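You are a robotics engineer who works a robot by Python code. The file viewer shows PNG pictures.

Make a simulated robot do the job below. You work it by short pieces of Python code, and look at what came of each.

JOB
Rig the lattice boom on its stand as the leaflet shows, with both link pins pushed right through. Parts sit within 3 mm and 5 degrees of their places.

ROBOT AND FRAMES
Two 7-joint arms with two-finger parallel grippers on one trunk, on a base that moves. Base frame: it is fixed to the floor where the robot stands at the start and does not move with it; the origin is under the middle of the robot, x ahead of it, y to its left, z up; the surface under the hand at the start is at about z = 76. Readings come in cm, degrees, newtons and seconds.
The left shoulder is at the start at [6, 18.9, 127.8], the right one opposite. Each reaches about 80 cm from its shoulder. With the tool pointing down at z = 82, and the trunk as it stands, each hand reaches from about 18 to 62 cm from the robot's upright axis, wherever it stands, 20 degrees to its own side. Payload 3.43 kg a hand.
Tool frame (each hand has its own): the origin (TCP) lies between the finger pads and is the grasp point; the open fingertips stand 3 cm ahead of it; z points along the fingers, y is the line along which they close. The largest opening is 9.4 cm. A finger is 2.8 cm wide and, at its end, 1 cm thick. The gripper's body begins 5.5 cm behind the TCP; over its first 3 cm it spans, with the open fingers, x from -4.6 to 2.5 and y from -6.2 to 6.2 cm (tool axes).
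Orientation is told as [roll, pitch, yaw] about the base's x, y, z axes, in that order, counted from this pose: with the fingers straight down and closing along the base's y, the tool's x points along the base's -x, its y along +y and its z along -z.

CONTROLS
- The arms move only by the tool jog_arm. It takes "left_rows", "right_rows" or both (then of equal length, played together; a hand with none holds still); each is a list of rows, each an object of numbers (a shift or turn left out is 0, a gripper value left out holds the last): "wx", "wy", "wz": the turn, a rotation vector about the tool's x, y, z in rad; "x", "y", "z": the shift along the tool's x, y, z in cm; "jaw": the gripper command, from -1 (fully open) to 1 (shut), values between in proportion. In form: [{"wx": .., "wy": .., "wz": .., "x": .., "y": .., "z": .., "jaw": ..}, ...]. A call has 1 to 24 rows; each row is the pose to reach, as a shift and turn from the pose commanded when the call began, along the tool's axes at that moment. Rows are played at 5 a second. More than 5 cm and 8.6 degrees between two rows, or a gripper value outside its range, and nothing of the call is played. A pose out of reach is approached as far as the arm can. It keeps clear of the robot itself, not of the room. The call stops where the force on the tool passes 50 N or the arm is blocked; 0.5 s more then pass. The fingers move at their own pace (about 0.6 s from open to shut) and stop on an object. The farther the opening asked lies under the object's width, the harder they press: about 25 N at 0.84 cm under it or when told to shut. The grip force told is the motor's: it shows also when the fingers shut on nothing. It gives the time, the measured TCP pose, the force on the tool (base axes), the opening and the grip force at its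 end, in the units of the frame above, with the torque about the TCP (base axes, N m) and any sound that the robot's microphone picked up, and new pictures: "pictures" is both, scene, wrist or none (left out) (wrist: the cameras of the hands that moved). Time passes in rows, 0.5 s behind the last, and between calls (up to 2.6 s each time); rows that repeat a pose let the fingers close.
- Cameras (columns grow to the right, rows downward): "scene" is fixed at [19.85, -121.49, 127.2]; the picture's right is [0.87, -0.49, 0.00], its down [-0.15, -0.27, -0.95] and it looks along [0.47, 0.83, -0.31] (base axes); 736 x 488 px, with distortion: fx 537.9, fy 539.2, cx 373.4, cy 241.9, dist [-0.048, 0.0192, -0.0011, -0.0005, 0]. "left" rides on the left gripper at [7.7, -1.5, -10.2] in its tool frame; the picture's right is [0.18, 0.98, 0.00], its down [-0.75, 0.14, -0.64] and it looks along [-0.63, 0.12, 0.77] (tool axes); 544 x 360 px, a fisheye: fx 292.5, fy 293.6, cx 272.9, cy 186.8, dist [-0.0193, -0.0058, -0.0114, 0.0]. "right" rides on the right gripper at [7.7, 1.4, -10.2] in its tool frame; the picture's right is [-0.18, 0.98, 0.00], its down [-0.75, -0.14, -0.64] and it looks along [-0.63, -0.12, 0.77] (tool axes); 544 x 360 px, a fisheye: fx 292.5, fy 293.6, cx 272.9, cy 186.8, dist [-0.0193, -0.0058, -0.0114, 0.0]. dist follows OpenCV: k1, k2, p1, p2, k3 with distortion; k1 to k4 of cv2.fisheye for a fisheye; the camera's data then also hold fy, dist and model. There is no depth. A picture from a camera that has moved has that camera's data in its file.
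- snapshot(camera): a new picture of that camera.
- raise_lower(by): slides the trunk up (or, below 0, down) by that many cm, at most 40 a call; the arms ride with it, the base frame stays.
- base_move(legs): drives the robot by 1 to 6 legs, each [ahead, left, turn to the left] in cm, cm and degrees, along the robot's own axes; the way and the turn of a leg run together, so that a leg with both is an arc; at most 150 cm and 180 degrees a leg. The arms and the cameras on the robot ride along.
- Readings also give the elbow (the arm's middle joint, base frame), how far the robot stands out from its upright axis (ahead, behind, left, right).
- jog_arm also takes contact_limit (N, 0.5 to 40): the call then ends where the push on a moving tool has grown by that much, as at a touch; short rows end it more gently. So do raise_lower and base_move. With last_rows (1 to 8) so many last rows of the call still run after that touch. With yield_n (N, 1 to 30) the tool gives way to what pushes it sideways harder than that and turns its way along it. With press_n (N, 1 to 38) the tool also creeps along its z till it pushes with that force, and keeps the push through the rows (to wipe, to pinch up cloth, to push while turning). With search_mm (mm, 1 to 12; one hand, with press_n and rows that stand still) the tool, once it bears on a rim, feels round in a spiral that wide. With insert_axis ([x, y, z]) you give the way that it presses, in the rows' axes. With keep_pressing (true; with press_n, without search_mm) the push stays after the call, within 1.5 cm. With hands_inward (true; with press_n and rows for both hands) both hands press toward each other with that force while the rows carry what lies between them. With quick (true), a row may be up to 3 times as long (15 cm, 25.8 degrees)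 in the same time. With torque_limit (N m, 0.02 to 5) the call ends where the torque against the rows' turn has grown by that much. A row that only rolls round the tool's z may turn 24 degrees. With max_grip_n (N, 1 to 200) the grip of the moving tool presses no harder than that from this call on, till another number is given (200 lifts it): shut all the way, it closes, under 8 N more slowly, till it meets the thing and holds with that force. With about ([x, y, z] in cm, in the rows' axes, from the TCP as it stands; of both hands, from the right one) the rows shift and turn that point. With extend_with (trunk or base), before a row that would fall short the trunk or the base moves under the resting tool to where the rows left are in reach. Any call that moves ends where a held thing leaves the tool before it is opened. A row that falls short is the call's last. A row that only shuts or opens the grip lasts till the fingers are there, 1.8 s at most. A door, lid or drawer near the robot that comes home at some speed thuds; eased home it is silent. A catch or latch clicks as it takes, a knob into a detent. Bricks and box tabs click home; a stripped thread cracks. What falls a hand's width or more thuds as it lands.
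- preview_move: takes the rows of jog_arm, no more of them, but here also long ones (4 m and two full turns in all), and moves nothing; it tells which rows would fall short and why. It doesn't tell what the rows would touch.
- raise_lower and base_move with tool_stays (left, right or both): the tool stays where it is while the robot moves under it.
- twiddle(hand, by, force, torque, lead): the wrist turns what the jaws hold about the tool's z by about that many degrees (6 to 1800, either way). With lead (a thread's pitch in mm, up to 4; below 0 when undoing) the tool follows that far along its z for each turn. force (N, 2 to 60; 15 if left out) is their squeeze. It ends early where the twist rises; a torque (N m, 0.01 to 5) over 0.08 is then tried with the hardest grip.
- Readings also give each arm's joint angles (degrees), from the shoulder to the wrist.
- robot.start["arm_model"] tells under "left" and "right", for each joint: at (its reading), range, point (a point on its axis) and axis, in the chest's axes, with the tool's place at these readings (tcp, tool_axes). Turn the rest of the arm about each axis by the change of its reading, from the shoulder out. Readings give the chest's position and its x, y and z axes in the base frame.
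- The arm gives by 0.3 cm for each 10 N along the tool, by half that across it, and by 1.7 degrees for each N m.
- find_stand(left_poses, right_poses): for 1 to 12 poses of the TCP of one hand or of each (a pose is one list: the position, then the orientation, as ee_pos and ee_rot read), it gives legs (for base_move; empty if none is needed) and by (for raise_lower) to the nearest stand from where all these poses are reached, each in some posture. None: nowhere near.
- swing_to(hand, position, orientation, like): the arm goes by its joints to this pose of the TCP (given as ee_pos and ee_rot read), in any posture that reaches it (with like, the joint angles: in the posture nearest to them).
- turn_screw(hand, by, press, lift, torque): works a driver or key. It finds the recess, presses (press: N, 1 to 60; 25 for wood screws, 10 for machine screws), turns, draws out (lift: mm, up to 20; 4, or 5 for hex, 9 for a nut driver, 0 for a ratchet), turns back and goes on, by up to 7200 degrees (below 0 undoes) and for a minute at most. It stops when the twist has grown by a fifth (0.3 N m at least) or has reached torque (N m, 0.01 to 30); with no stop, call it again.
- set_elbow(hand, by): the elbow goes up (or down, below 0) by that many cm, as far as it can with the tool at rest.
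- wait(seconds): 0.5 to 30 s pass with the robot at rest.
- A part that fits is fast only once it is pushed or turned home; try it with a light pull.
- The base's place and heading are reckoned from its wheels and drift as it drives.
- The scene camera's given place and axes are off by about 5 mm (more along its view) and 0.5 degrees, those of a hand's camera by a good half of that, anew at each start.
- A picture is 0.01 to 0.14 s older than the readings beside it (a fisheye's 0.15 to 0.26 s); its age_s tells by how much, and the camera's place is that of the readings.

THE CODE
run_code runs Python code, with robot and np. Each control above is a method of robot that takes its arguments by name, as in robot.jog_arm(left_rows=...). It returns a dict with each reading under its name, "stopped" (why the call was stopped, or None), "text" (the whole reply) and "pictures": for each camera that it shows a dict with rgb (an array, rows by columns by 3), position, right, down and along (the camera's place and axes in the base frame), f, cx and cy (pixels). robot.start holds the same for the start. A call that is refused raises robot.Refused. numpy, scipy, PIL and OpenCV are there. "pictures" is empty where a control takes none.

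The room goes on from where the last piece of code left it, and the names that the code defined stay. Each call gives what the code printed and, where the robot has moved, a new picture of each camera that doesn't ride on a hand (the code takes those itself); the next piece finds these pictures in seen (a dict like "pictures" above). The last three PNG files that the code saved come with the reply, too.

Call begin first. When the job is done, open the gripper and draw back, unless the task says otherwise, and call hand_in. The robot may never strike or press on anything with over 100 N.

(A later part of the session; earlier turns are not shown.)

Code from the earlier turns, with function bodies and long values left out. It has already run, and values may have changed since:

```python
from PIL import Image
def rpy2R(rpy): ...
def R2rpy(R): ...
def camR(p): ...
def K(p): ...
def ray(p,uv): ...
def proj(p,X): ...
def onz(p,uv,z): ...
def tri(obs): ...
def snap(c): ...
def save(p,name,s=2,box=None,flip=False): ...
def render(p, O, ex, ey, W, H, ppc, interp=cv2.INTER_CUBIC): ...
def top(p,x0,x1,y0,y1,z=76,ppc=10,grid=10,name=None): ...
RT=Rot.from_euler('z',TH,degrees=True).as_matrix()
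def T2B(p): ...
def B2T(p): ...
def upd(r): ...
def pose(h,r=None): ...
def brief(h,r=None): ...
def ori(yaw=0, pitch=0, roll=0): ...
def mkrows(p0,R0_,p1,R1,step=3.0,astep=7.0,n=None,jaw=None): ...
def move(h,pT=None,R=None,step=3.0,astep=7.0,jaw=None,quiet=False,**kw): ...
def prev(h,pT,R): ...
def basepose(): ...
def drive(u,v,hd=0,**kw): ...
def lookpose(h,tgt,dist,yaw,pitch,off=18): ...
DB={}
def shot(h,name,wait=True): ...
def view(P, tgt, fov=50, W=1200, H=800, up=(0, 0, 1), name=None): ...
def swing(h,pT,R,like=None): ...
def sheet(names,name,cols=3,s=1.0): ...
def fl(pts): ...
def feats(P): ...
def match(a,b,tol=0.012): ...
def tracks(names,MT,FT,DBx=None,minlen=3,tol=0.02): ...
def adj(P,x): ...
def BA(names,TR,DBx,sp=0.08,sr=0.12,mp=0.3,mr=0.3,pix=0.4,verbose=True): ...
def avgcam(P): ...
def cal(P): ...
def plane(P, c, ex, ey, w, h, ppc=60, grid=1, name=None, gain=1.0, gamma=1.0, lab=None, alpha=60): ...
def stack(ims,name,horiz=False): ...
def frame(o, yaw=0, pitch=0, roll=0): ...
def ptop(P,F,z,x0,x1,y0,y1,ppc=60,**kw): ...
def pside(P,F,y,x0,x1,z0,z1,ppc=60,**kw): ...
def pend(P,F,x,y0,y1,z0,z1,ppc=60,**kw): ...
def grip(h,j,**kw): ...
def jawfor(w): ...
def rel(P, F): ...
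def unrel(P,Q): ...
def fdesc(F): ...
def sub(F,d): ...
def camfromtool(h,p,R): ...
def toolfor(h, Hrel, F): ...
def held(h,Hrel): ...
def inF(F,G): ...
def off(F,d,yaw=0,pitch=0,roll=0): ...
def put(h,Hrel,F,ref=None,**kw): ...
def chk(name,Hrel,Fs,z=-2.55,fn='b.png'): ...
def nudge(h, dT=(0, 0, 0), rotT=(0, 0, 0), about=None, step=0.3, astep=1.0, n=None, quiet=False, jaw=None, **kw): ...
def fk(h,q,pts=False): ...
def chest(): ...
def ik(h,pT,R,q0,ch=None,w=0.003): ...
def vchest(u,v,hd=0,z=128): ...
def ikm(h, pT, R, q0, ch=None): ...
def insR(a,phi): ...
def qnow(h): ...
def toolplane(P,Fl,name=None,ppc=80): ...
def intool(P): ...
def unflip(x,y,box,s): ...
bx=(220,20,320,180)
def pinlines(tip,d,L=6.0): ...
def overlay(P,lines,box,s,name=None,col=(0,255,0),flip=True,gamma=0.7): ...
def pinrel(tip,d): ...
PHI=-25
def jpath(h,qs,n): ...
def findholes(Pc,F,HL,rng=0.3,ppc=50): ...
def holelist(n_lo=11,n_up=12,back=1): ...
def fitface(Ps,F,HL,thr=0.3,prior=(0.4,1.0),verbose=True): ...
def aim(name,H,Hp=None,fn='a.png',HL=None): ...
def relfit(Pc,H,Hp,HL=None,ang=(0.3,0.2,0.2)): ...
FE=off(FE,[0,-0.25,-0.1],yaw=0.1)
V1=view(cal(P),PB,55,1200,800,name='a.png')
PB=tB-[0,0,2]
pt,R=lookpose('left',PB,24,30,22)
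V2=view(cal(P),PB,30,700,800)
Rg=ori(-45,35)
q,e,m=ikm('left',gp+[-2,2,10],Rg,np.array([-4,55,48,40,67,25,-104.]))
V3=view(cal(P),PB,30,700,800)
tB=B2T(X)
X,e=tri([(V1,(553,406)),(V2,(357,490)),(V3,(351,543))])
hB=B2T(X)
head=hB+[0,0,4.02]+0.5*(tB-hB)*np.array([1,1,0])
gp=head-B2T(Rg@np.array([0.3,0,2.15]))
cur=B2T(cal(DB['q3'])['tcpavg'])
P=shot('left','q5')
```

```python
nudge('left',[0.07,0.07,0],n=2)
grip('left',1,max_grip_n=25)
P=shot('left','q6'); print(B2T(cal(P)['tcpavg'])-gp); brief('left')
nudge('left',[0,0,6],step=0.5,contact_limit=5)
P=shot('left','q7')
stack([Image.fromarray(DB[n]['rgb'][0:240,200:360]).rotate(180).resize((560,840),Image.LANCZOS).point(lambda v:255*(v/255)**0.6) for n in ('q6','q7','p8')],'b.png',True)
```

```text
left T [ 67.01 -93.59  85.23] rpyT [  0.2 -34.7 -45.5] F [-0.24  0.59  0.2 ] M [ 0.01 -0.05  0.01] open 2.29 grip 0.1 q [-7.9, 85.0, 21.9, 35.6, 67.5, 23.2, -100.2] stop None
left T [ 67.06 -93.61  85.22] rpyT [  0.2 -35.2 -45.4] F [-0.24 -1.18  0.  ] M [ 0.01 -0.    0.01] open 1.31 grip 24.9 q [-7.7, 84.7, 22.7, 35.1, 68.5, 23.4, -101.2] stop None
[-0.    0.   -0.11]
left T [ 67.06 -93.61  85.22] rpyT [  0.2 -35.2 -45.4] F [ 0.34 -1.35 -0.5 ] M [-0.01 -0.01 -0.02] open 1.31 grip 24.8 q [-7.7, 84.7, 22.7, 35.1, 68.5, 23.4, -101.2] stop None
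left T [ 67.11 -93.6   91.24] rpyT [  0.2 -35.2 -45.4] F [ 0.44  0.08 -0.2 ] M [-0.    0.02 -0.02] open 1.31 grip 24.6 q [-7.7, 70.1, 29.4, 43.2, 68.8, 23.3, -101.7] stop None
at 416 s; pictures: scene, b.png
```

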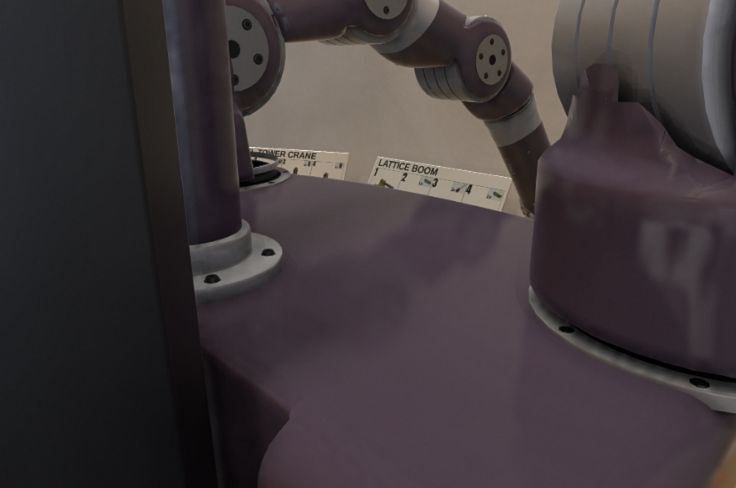

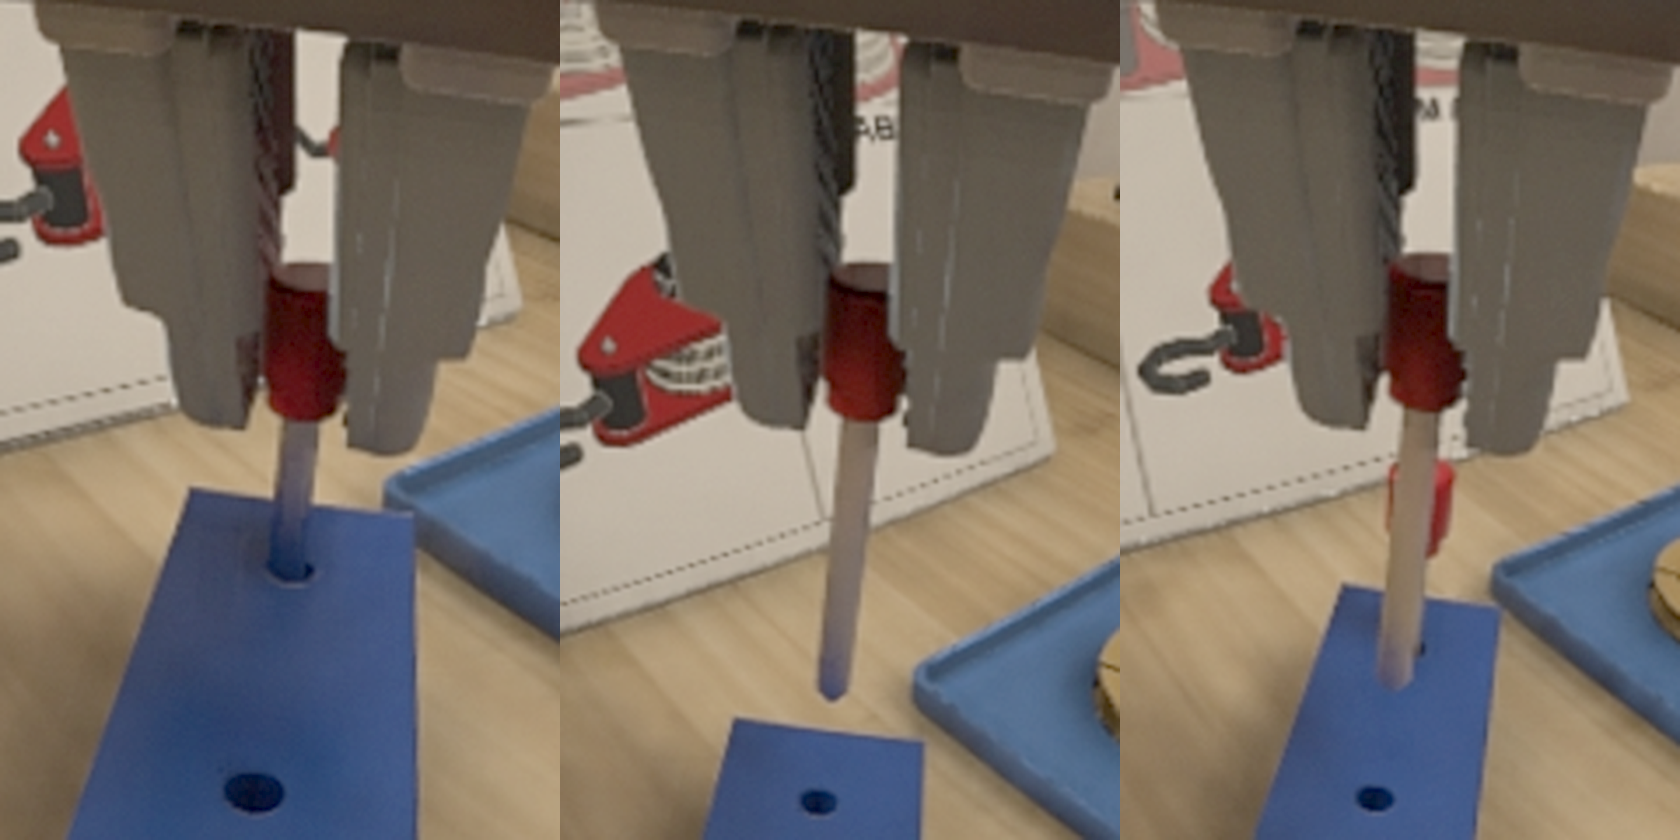

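```python
move('left',[62,-91,104],Rg,step=2.5)
move('left',[46,-82,110],ori(-45,30),step=3)
r=drive(-7,-15,2); brief('left'); brief('right'); print(B2T(chest()[0]))
b=basepose(); dU,dV=b[0]+6.39,b[1]-2.09
move('left',[40+dU,16+dV,113.5],ori(0,5))
move('right',[36+dU,-16+dV,114],ori(60,20),astep=8)
move('right',[37.7+dU,4.7+dV,111.5],ori(90,45),astep=8)
PR=shot('right','r3'); PL=shot('left','l3')
Rl=cal(PL)['Ravg']; tl=cal(PL)['tcpavg']; FT_=(B2T(tl),RT.T@Rl)
stack([toolplane(PR,FT_),Image.fromarray(PL['rgb']).crop((220,20,320,180)).resize((600,960),Image.LANCZOS).rotate(180)],'a.png',True)
```

```text
left T [ 61.9  -91.06 104.14] rpyT [  0.3 -34.8 -45.4] F [ 0.2  -0.37 -0.1 ] M [-0.01  0.04  0.  ] open 1.31 grip 24.8 q [-5.3, 35.3, 43.1, 66.5, 71.9, 23.7, -107.2] stop None
left T [ 46.03 -81.98 110.09] rpyT [ -0.5 -30.1 -44.5] F [0.4 0.3 0. ] M [-0.02  0.01 -0.01] open 1.31 grip 25.7 q [9.2, -2.3, 57.8, 97.7, 71.0, 26.4, -121.2] stop None
base [ -6.31 -12.41   2.1 ] None
left T [ 35.2    4.8  110.05] rpyT [ -0.3 -30.1 -44.7] F [-0.06 -0.92  0.3 ] M [-0.04  0.02  0.02] open 1.31 grip 24.6 q [9.2, -2.4, 57.7, 97.8, 70.9, 26.4, -121.1] stop None
right T [ 22.71 -45.75 119.84] rpyT [-0.1  0.4  1.8] F [ 0.05 -0.54  1.3 ] M [-0.02  0.01  0.  ] open 9.41 grip 0.1 q [34.4, 7.0, -0.9, 135.7, -0.6, 38.3, -33.4] stop None
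[ -6.45 -12.82 128.34]
left T [ 40.13   1.54 113.46] rpyT [ 0.2 -5.  -0.1] F [0.94 0.35 0.1 ] M [-0.03  0.01  0.02] open 1.31 grip 25.1 q [-9.2, 31.6, 2.7, 107.5, -1.4, 33.1, 8.1] stop None
right T [ 36.09 -30.22 113.99] rpyT [ -0.  -19.7  59.6] F [0.12 0.07 0.2 ] M [-0.03  0.03  0.  ] open 9.41 grip 0.0 q [11.0, 20.0, 9.6, 121.5, 42.3, 27.9, -106.0] stop None
right T [ 37.51  -9.93 111.76] rpyT [  0.1 -45.3  90.5] F [-0.44 -0.08  0.3 ] M [ 0.02 -0.05 -0.01] open 9.41 grip 0.1 q [-8.2, 30.8, 21.2, 102.1, 74.3, 46.6, -143.9] stop None
at 432 s; pictures: scene, a.png
```

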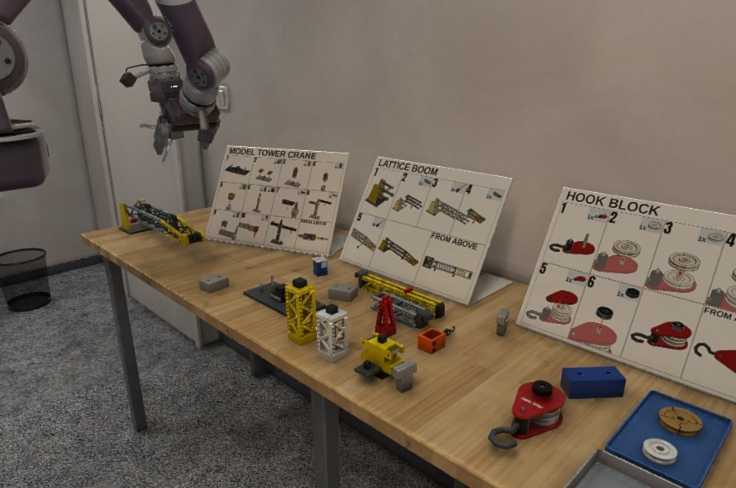

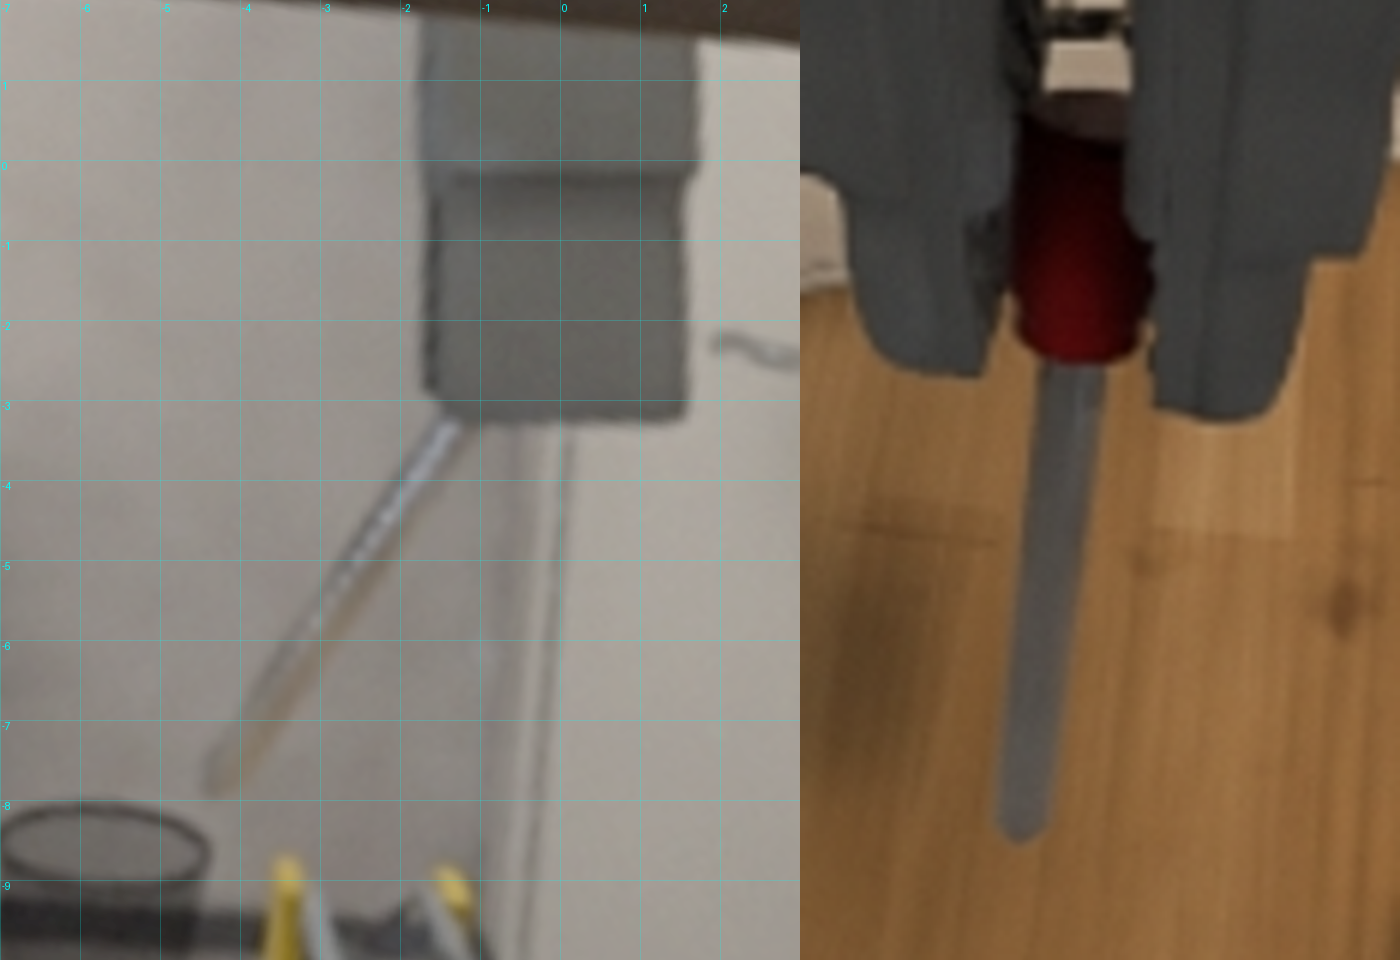

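```python
LT=intool(DB['l3']); a=np.radians(33.7)
for nm,(x,y) in dict(tip=(220,840),s1=(223,810),s2=(252,560),s3=(272,380)).items():
    d=ray(LT,unflip(x,y,bx,6))[0]; o=LT['position']; n=np.array([np.cos(a),0,-np.sin(a)]); t=(np.array([4.23,0,7.78])-o)@n/(d@n); print(nm,o+t*d)
PINt2=np.array([4.23,0.02,7.78]); PINd2=np.array([np.sin(a),-0.002,np.cos(a)]); HP2=pinrel(PINt2,PINd2)
im=overlay(LT,pinlines(PINt2,PINd2),(240,25,310,180),6)
move('right',[32+dU,-16+dV,115],ori(50,15),astep=8)
move('right',[22+dU,-32+dV,120],ori(0,0),astep=8)
r=upd(robot.raise_lower(by=-8)); print(B2T(chest()[0]))
move('left',[41,20,101],ori(0,5))
P=shot('left','n1'); Pc=cal(P)
stack([im,ptop(Pc,FE,0.36,-14,8,-9,5,ppc=55,gamma=0.7)],'a.png',True)
```

```text
tip [4.26 0.   7.82]
s1 [4.01 0.01 7.45]
s2 [2.21 0.02 4.74]
s3 [1.14 0.03 3.14]
right T [ 32.36 -30.56 115.17] rpyT [ -0.3 -15.4  49.7] F [0.34 0.11 0.2 ] M [0.01 0.01 0.  ] open 9.41 grip 0.1 q [8.7, 13.5, 9.7, 130.1, 36.1, 21.6, -89.3] stop None
right T [ 21.93 -46.25 120.01] rpyT [-0.1  0.3  0.1] F [ 0.84 -0.35 -0.7 ] M [0.02 0.02 0.  ] open 9.41 grip 0.2 q [36.9, 6.0, 1.3, 135.7, -0.4, 37.2, -34.5] stop None
[ -6.3  -12.72 120.93]
left T [ 40.86  20.   101.05] rpyT [-0.  -5.  -0.1] F [ 0.62 -0.39 -0.4 ] M [-0.03 -0.01  0.02] open 1.31 grip 24.8 q [16.5, 40.7, 4.3, 100.3, 3.2, 29.8, -21.5] stop None
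at 440 s; pictures: scene, a.png
```

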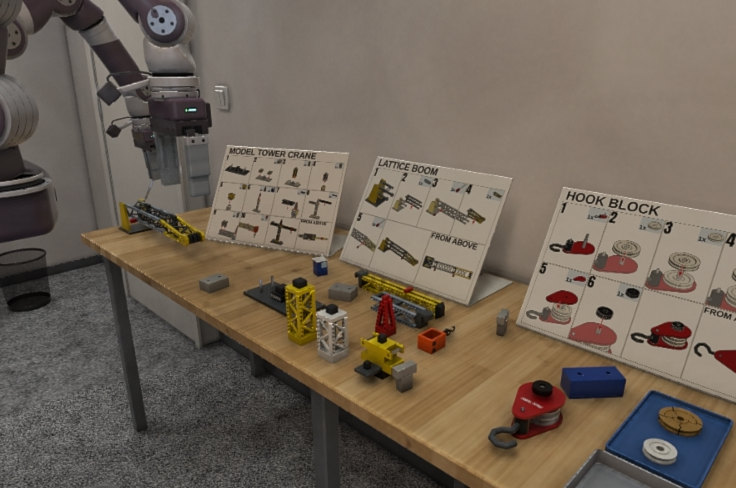

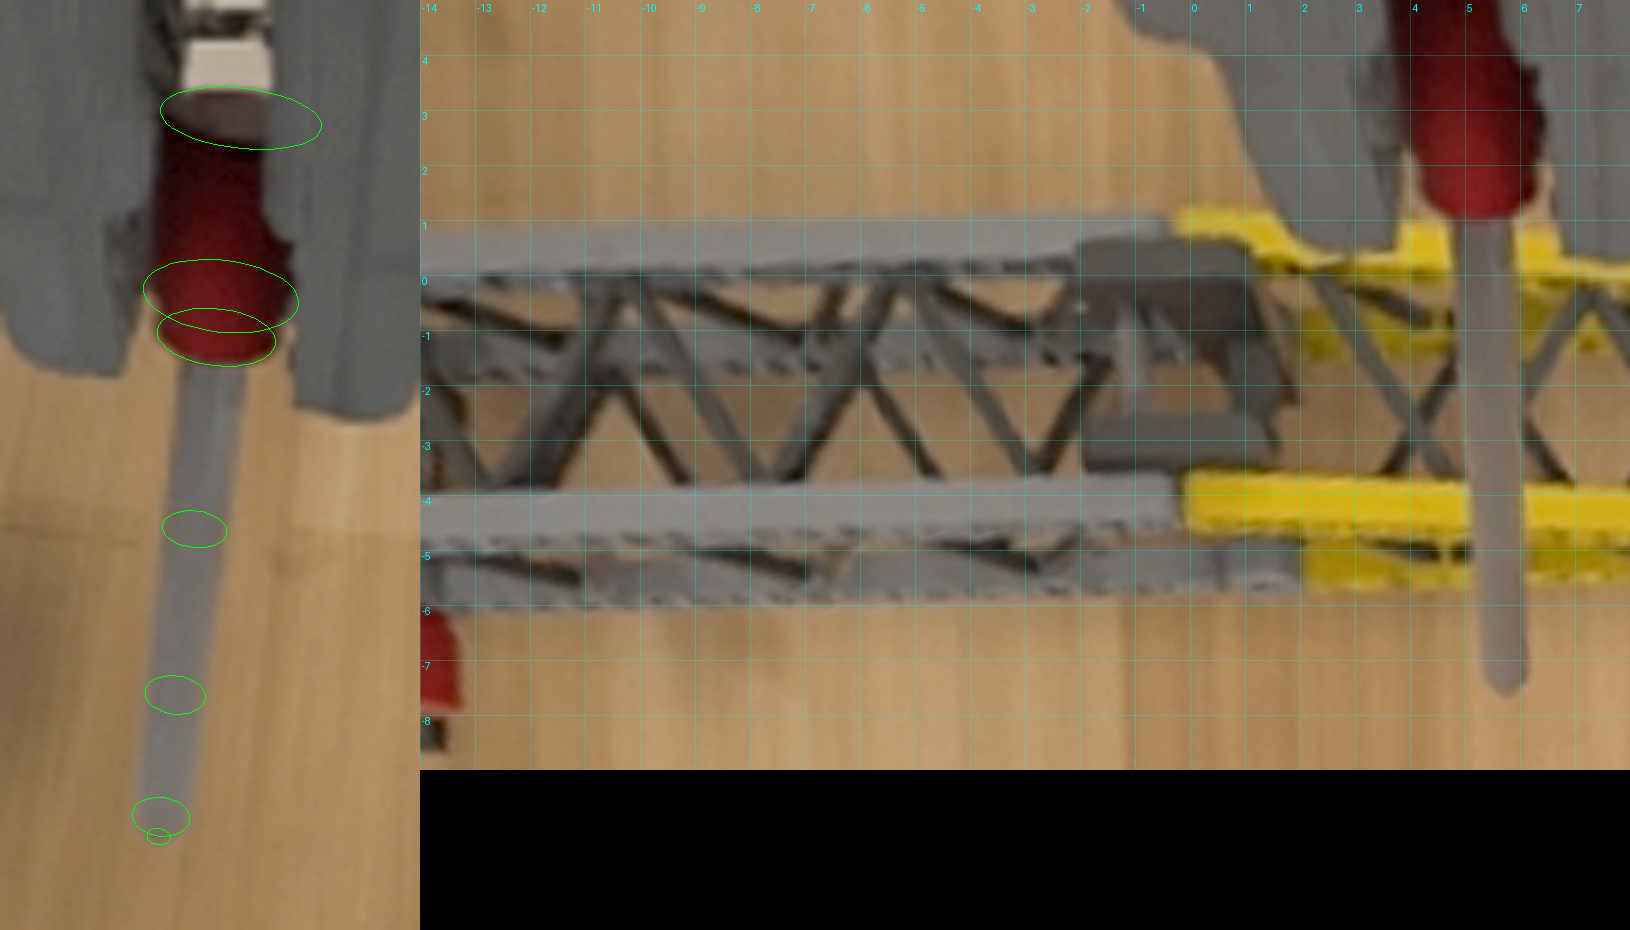

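```python
FE=off(FE,[-0.93,-1.62,0],yaw=1.45); print(fdesc(FE))
ptop(cal(DB['n1']),FE,0.36,-14,8,-5,4,ppc=60,gamma=0.7,name='a.png')
HOLE2=off(FE,[1.55,-2.8,-3.2],pitch=-0.3); print(fdesc(HOLE2))
p,R=toolfor('left',HP2,off(HOLE2,(0,-5,17),pitch=PHI)); q,e,m=ikm('left',p,R,np.array([58,15,62,88,-84,-58,-137.])); print(p,q,m)
move('left',[32,24,102],ori(0,5))
rows=jpath('left',[q],24); pv=robot.preview_move(left_rows=rows)['text']; print(pv)
if pv.startswith('every'):
    r=upd(robot.jog_arm(left_rows=rows,contact_limit=8)); brief('left'); print(inF(HOLE2,held('left',HP2)))
```

```text
[45.39 27.58 84.39  3.5   0.3   0.01]
[42.69 25.88 81.18  3.5  -0.    0.01]
[28.87 25.41 98.88] [  58.94   16.66   62.05   97.34  -75.75  -58.85 -146.24] 25.76126980455078
left T [ 31.97  24.   102.1 ] rpyT [-0.1 -5.  -0.1] F [-0.04  0.22 -0.1 ] M [-0.01 -0.01  0.  ] open 1.31 grip 25.0 q [27.1, 29.5, 8.9, 114.5, 6.4, 22.8, -35.2] stop None
   [ 31.37  29.38 100.56] [ 0.19  0.16 -0.97]
   [31.24 32.8  99.37] [ 0.32  0.24 -0.92]
   [31.23 33.97 98.49] [ 0.48  0.23 -0.85]
   [31.03 32.91 97.96] [ 0.63  0.15 -0.76]
   [30.29 29.9  98.02] [ 0.76  0.   -0.65]
   [28.73 25.5  98.96] [ 0.85 -0.18 -0.5 ]
every row is in reach
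left T [28.89 25.47 98.72] rpyT [  40.4   49.2 -143.5] F [-0.17 -0.58 -0.9 ] M [-0.05  0.03  0.01] open 1.31 grip 24.5 q [58.8, 10.8, 70.4, 91.6, -77.1, -58.3, -142.7] stop None
[ -0.13  -4.96  16.88   0.34 -25.06   0.32]
at 450 s; pictures: scene, a.png
```

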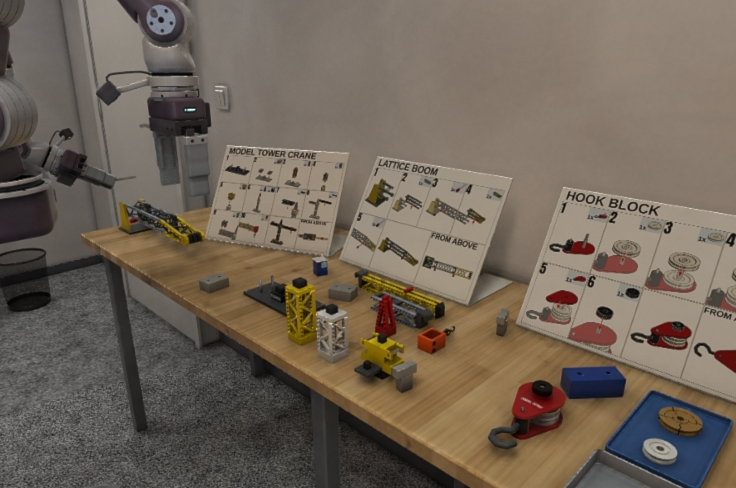

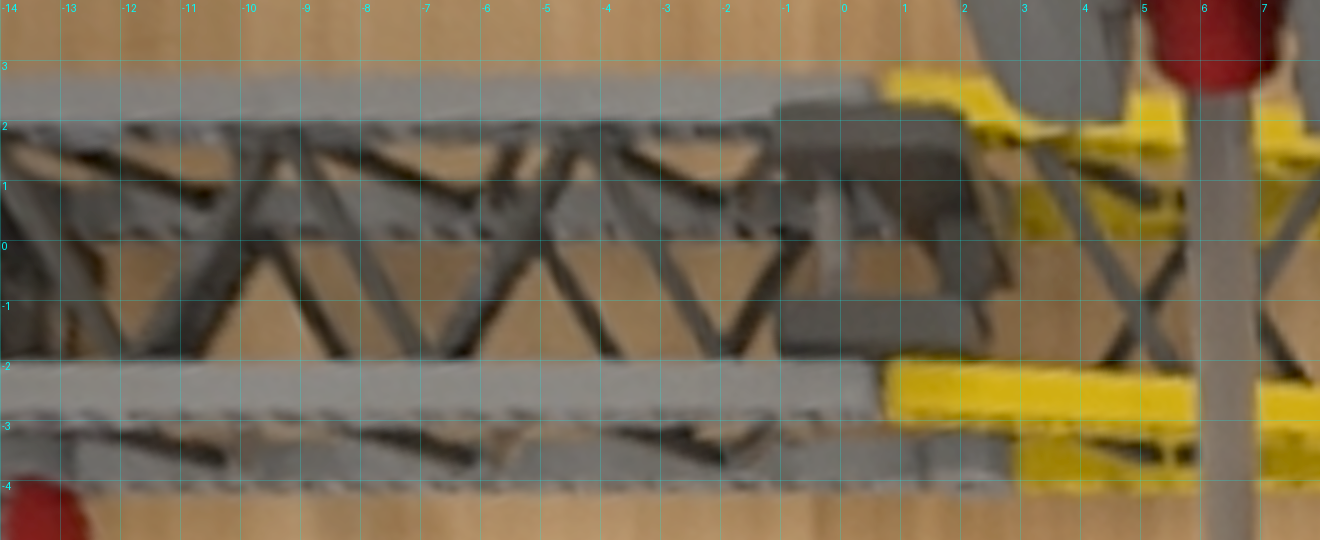

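```python
FEe2=off(FE,[0,0,0],yaw=-1.45); FEe2=sub(FEe2,[0.93,1.62,0])
He2=off(FEe2,[1.48,-2.8,-3.18],pitch=-0.3)
HL2=np.array([(0,0,0.32)]+[(1.03+0.825*k,0,0.26) for k in range(7)]+[(-0.4+0.795*k,3.14-0.122*k,0.26) for k in range(7)]+[(-1.1-0.8135*k,0,0.26) for k in range(6)]+[(-1.29-0.8*k,3.2,0.26) for k in range(6)])
print(findholes(cal(DB['e2']),He2,HL2,rng=0.2,ppc=80)[:,:5])
for nm,d in [('n2',(-5,-2,4)),('n3',(3.5,-2,3)),('n4',(1.2,-1.6,0.5))]:
    put('left',HP2,off(HOLE2,d,pitch=PHI),HOLE2,step=2,contact_limit=4); shot('left',nm)
ims=[pside(cal(DB[n]),HOLE2,0,-3,3,-1.5,4,ppc=90,gamma=0.7,alpha=50) for n in ['n2','n3','n4']]
stack(ims,'a.png',True)
stack([pside(cal(DB['e2']),He2,0,-7,7,-1,4.5,ppc=100,gamma=0.7,alpha=50)],'b.png')
```

```text
[[ 1.03  0.    0.2  -0.14  0.21]
 [ 1.85  0.    0.04  0.01  0.63]
 [ 2.68  0.    0.07 -0.07  0.44]
 [ 3.5   0.   -0.01 -0.1   0.5 ]
 [ 4.33  0.    0.02 -0.07  0.48]
 [ 5.16  0.   -0.01 -0.05  0.38]
 [-0.4   3.14  0.05  0.04  0.72]
 [ 0.4   3.02  0.    0.01  0.59]
 [ 1.19  2.9   0.03  0.1   0.14]
 [ 1.99  2.77  0.08  0.02  0.18]
 [ 3.58  2.53 -0.05  0.01  0.32]
 [ 4.37  2.41 -0.02 -0.    0.45]
 [-1.1   0.   -0.16  0.1   0.25]
 [-1.91  0.   -0.06  0.06  0.23]
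 [-2.73  0.   -0.01  0.1   0.45]
 [-3.54  0.    0.02  0.02  0.4 ]
 [-4.35  0.    0.02  0.06  0.53]
 [-5.17  0.    0.    0.05  0.64]
 [-1.29  3.2  -0.02 -0.    0.55]
 [-2.09  3.2   0.02  0.01  0.57]
 [-2.89  3.2   0.02  0.04  0.26]
 [-3.69  3.2   0.05  0.02  0.5 ]
 [-4.49  3.2   0.02  0.05  0.27]
 [-5.29  3.2  -0.16  0.12  0.29]]
left T [31.59 30.61 85.83] rpyT [  40.1   48.9 -144.2] F [ 0.16 -0.15  0.2 ] M [-0.04  0.03  0.  ] open 1.31 grip 25.1 q [59.0, 46.3, 65.5, 61.0, -77.6, -58.0, -142.6] stop None
   held [ -5.03  -1.97   3.94   0.03 -25.05  -0.08]
left T [31.84 21.98 85.09] rpyT [  39.9   48.8 -144.2] F [-0.66  0.61  0.3 ] M [ 0.03 -0.01  0.  ] open 1.31 grip 24.5 q [48.8, 40.3, 76.6, 66.2, -61.6, -61.1, -153.9] stop None
   held [  3.58  -2.25   3.17   0.26 -24.99  -0.25]
left T [32.38 24.48 82.23] rpyT [  39.9   49.3 -144.3] F [-0.4 -0.3 -0.6] M [ 0.02  0.02 -0.03] open 1.31 grip 25.2 q [51.1, 50.0, 72.2, 58.2, -65.1, -60.1, -151.6] stop None
   held [  1.13  -1.55   0.38  -0.04 -24.73   0.22]
at 464 s; pictures: scene, a.png, b.png
```

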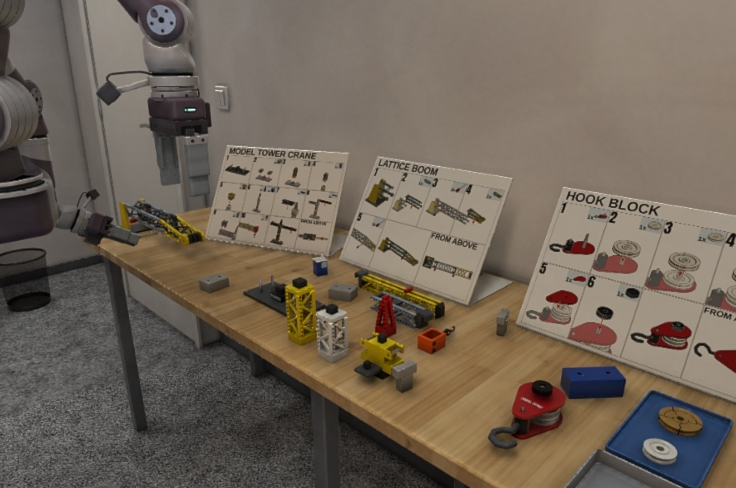

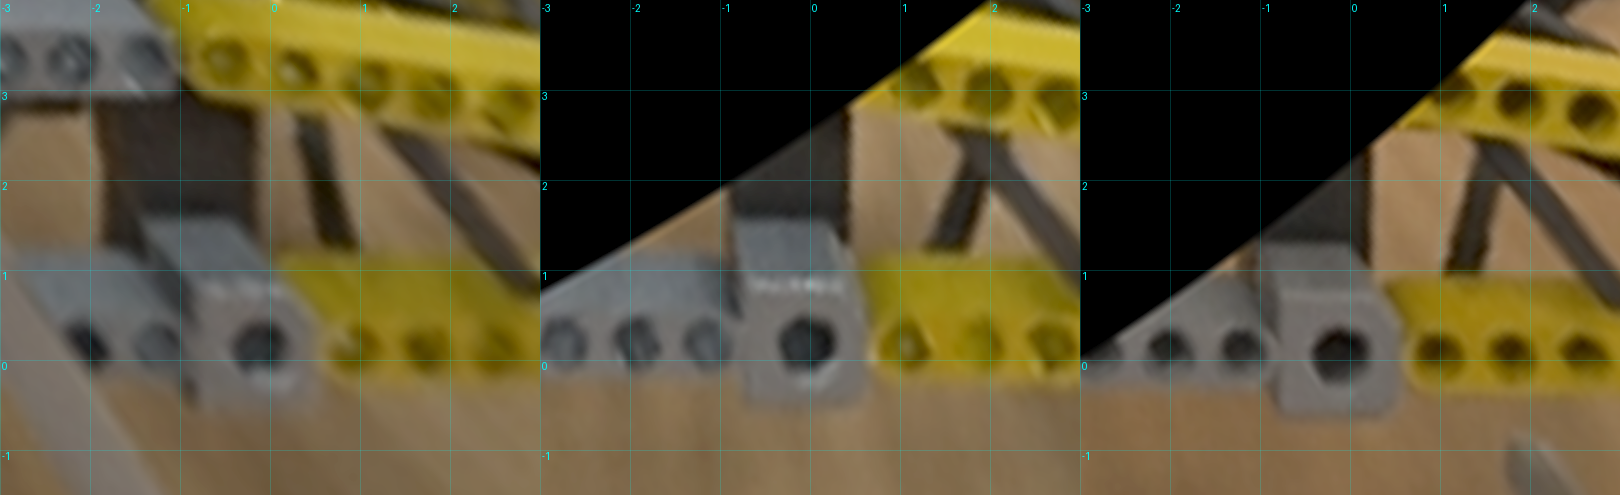

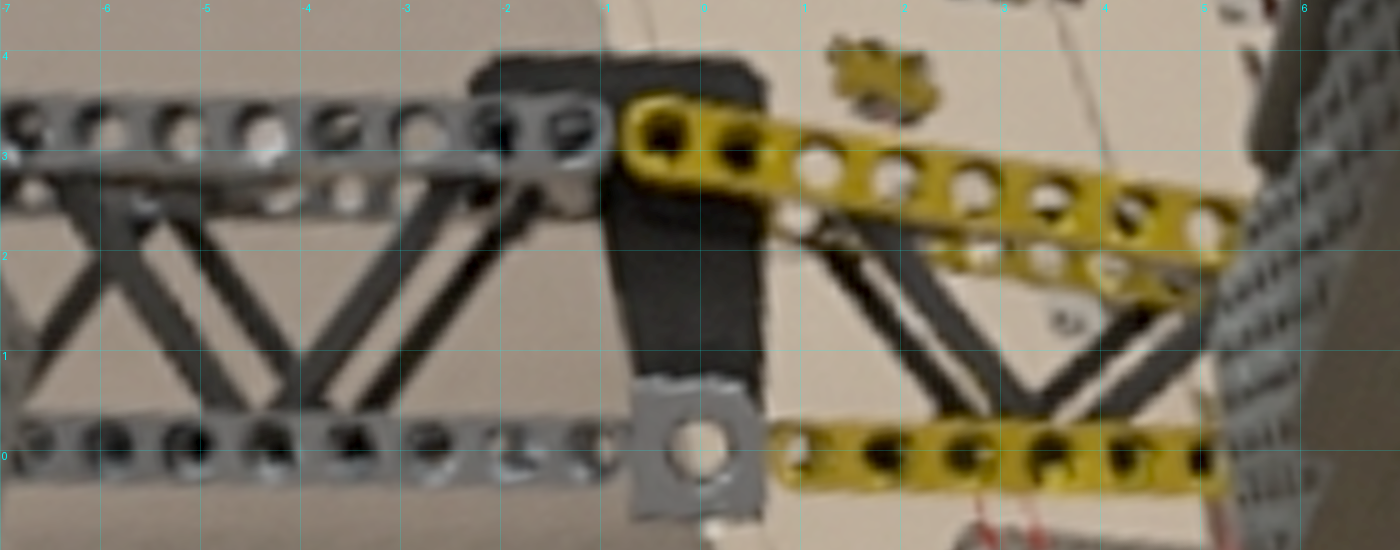

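```python
HL2=np.array([(0,0,0.32)]+[(1.07+0.812*k,-0.01-0.006*k,0.26) for k in range(11)]+[(-0.37+0.785*k,3.16-0.122*k,0.26) for k in range(11)]+[(-1.1-0.8135*k,0.01,0.26) for k in range(6)]+[(-1.28-0.8*k,3.2,0.26) for k in range(6)])
H4=off(HOLE2,[-0.03,0.15,0])
for n in ['n2','n3','n4']: relfit(cal(DB[n]),H4,HP2,HL2)
G=fitface([cal(DB[n]) for n in ['n2','n3','n4']],H4,HL2,thr=0.25); print(inF(H4,G))
put('left',HP2,off(H4,(0,-0.7,0),pitch=PHI),H4,step=0.5,contact_limit=3)
Pc=aim('n5',H4,HP2,HL=HL2); G=relfit(Pc,H4,HP2,HL2)
```

```text
14 hole shift [-0.01 -0.04  0.05  0.    0.24 -0.07] pin in hole [ -4.98  -2.09   3.87  -0.2  -25.29  -0.17]
15 hole shift [ 0.01 -0.18  0.22  0.    0.16 -0.05] pin in hole [  3.57  -2.21   2.99   0.29 -25.13  -0.22]
21 hole shift [-0.08 -0.18  0.09  0.09  0.23 -0.12] pin in hole [  1.21  -1.47   0.24  -0.07 -24.93   0.17]
n [16, 15, 21] rms px 0.59 sd [0.01 0.02 0.02 0.11 0.09 0.2 ]
[ 0.04  0.   -0.01 -0.24  0.24 -0.74]
left T [33.51 25.8  81.84] rpyT [  39.9   49.1 -144.9] F [-0.5  -0.27 -0.5 ] M [-0.   -0.01  0.01] open 1.31 grip 24.5 q [51.2, 52.8, 69.0, 55.8, -67.2, -58.9, -148.5] stop None
   held [  0.01  -0.5   -0.04  -0.56 -24.83   0.03]
pin in hole frame [ -0.03  -0.48  -0.02  -0.4  -24.81   0.07]
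holes seen 25 eye [ 0.    0.    0.02 -0.01  0.59] mean [0.05 0.01]
axis meets face at [-0.03 -0.   -0.02]
25 hole shift [-0.03 -0.12  0.11  0.16  0.25 -0.1 ] pin in hole [ -0.    -0.36  -0.13  -0.61 -25.06   0.18]
at 466 s; pictures: scene, a.png
```

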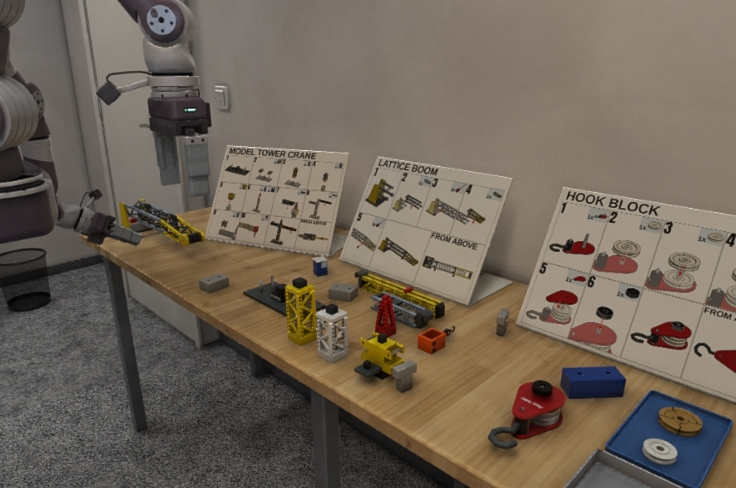

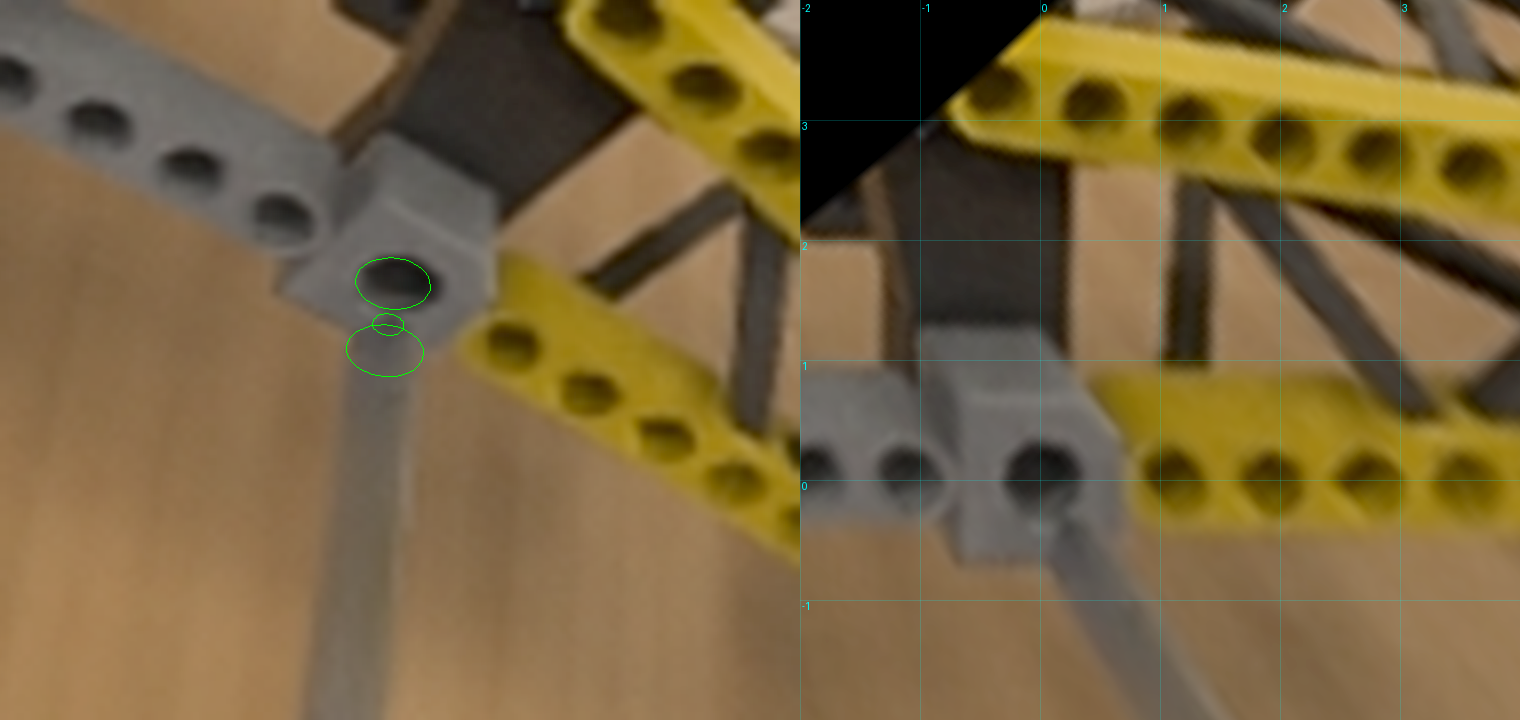

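```python
nudge('left',H4[1]@np.array([0.02,0,0.08]),rotT=[0,0,0.35],about=held('left',HP2)[0],n=2,contact_limit=3); print(inF(H4,held('left',HP2)))
P=shot('left','n6'); relfit(cal(P),H4,HP2,HL2)
r=nudge('left',H4[1]@np.array([0,1.2,0]),step=0.1,contact_limit=4); print(inF(H4,held('left',HP2)))
Pc=aim('n7',H4,HP2,HL=HL2); G=relfit(Pc,H4,HP2,HL2); brief('left')
```

```text
left T [33.45 25.77 81.83] rpyT [  40.6   49.2 -143.7] F [ 0.13  0.8  -0.7 ] M [-0.04  0.02  0.02] open 1.31 grip 24.9 q [51.2, 52.9, 69.2, 55.7, -66.7, -59.5, -148.5] stop None
[ -0.07  -0.55   0.    -0.05 -25.17   0.4 ]
26 hole shift [-0.05 -0.16  0.1   0.15  0.31 -0.14] pin in hole [ -0.03  -0.39  -0.09  -0.26 -25.46   0.53]
left T [34.67 25.85 81.93] rpyT [  40.6   49.2 -143.7] F [ 0.55 -0.26 -0.8 ] M [-0.01  0.    0.  ] open 1.31 grip 24.8 q [49.3, 53.5, 68.3, 54.9, -65.5, -58.8, -147.2] stop None
[ -0.08   0.67   0.1   -0.05 -25.17   0.4 ]
pin in hole frame [ -0.04   0.7    0.14  -0.02 -25.17   0.41]
holes seen 24 eye [ 0.    0.   -0.05  0.06  0.18] mean [0.01 0.09]
axis meets face at [-0.04  0.    0.14]
28 hole shift [-0.05 -0.09  0.16  0.04  0.23 -0.15] pin in hole [  0.01   0.79  -0.02  -0.13 -25.39   0.58]
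left T [34.68 25.84 81.94] rpyT [  40.6   49.2 -143.7] F [ 0.06  0.92 -0.4 ] M [ 0.03  0.   -0.01] open 1.31 grip 25.1 q [49.3, 53.4, 68.3, 54.9, -65.5, -58.9, -147.2] stop None
at 470 s; pictures: scene, a.png
```

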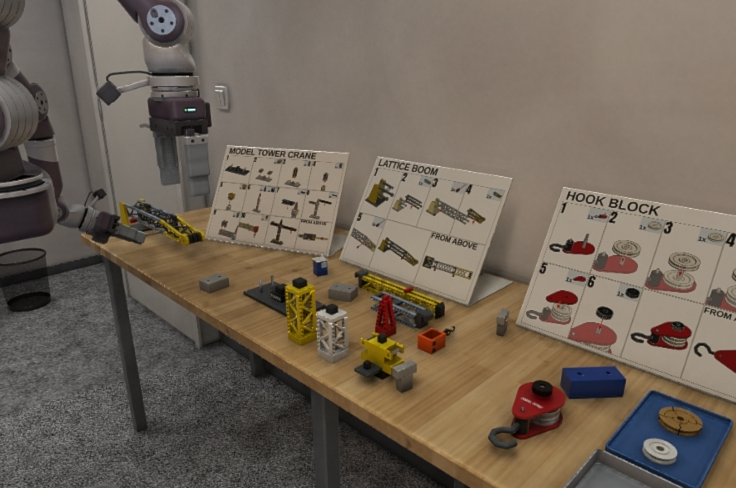

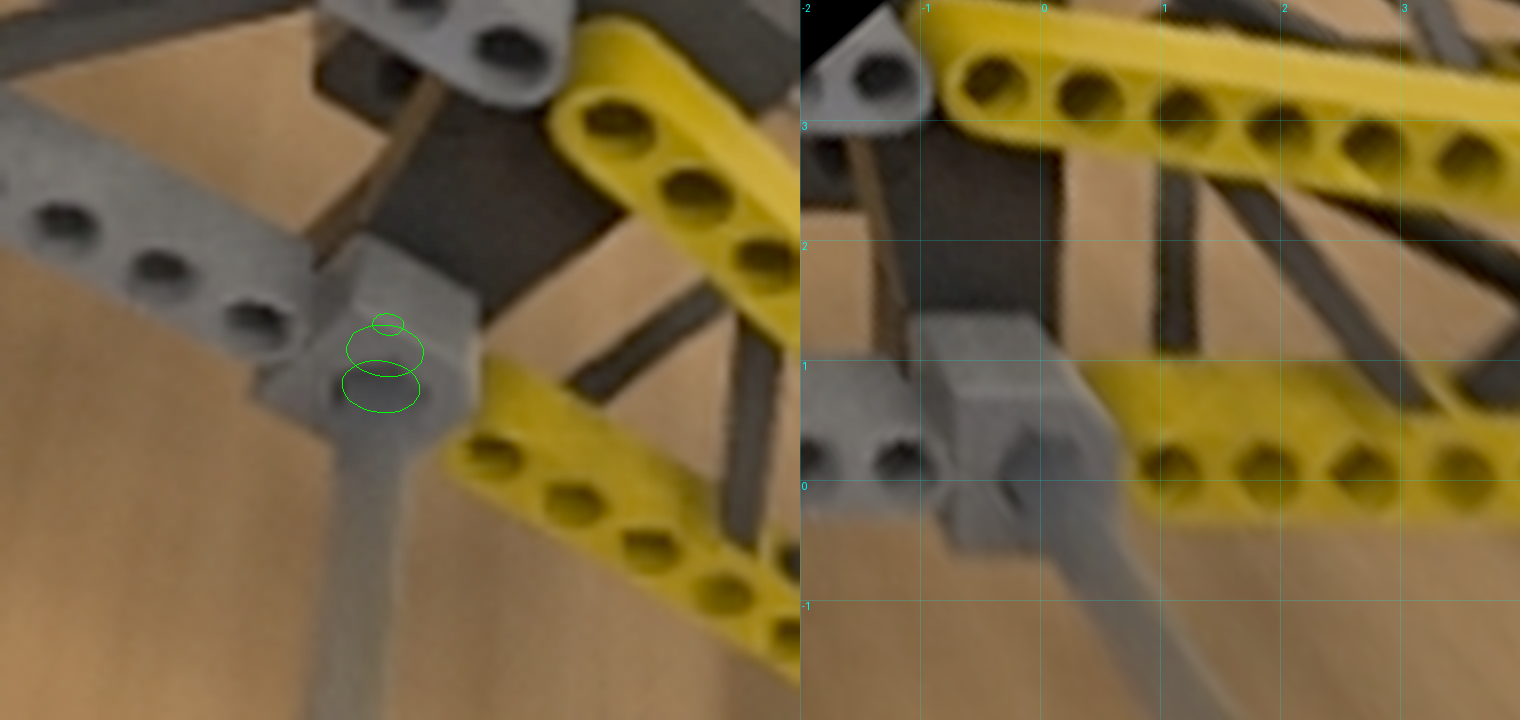

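```python
r=nudge('left',H4[1]@np.array([0,2.6,0]),rotT=H4[1][:,0]*-0.35,about=H4[0],step=0.15,contact_limit=5); print(inF(H4,held('left',HP2)))
P=shot('left','n8'); G=relfit(cal(P),H4,HP2,HL2); brief('left')
if r['stopped'] is None:
    dep=inF(G,unrel(cal(P),HP2))[1]
    r=nudge('left',H4[1]@np.array([0,5.25-dep,0]),step=0.1,contact_limit=5); print(inF(H4,held('left',HP2)))
    P=shot('left','n9'); G=relfit(cal(P),H4,HP2,HL2); brief('left')
save(P,'a.png',6,box=(180,0,380,170))
```

```text
left T [37.14 25.98 81.86] rpyT [  40.4   48.9 -143.8] F [ 1.11 -0.11  0.4 ] M [ 0.01 -0.01  0.03] open 1.31 grip 25.0 q [45.8, 55.0, 65.7, 52.9, -63.7, -57.0, -144.0] stop None
[ -0.06   3.14  -0.02   0.16 -25.22   0.04]
18 hole shift [-0.05 -0.17  0.06  0.09  0.19 -0.15] pin in hole [ -0.01   3.37  -0.04   0.03 -25.4    0.17]
left T [37.13 25.97 81.85] rpyT [  40.4   48.9 -143.8] F [ 0.42 -0.33 -0.2 ] M [-0.    0.03  0.04] open 1.31 grip 25.4 q [45.8, 55.0, 65.8, 52.9, -63.6, -57.0, -144.0] stop None
left T [39.14 26.2  81.77] rpyT [  40.3   48.9 -144. ] F [-0.1   0.03  0.1 ] M [ 0.02  0.05 -0.03] open 1.31 grip 25.2 q [43.6, 56.8, 63.5, 51.0, -62.9, -55.7, -141.6] stop None
[ -0.14   5.15  -0.11   0.05 -25.16   0.  ]
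14 hole shift [-0.07 -0.15  0.01  0.12  0.3  -0.08] pin in hole [ -0.06   5.25  -0.05  -0.04 -25.5    0.08]
left T [39.14 26.2  81.77] rpyT [  40.3   48.9 -144. ] F [-0.22 -0.77  0.8 ] M [-0.    0.02 -0.03] open 1.31 grip 24.9 q [43.6, 56.8, 63.5, 51.0, -62.8, -55.7, -141.6] stop None
at 479 s; pictures: scene, a.png
```

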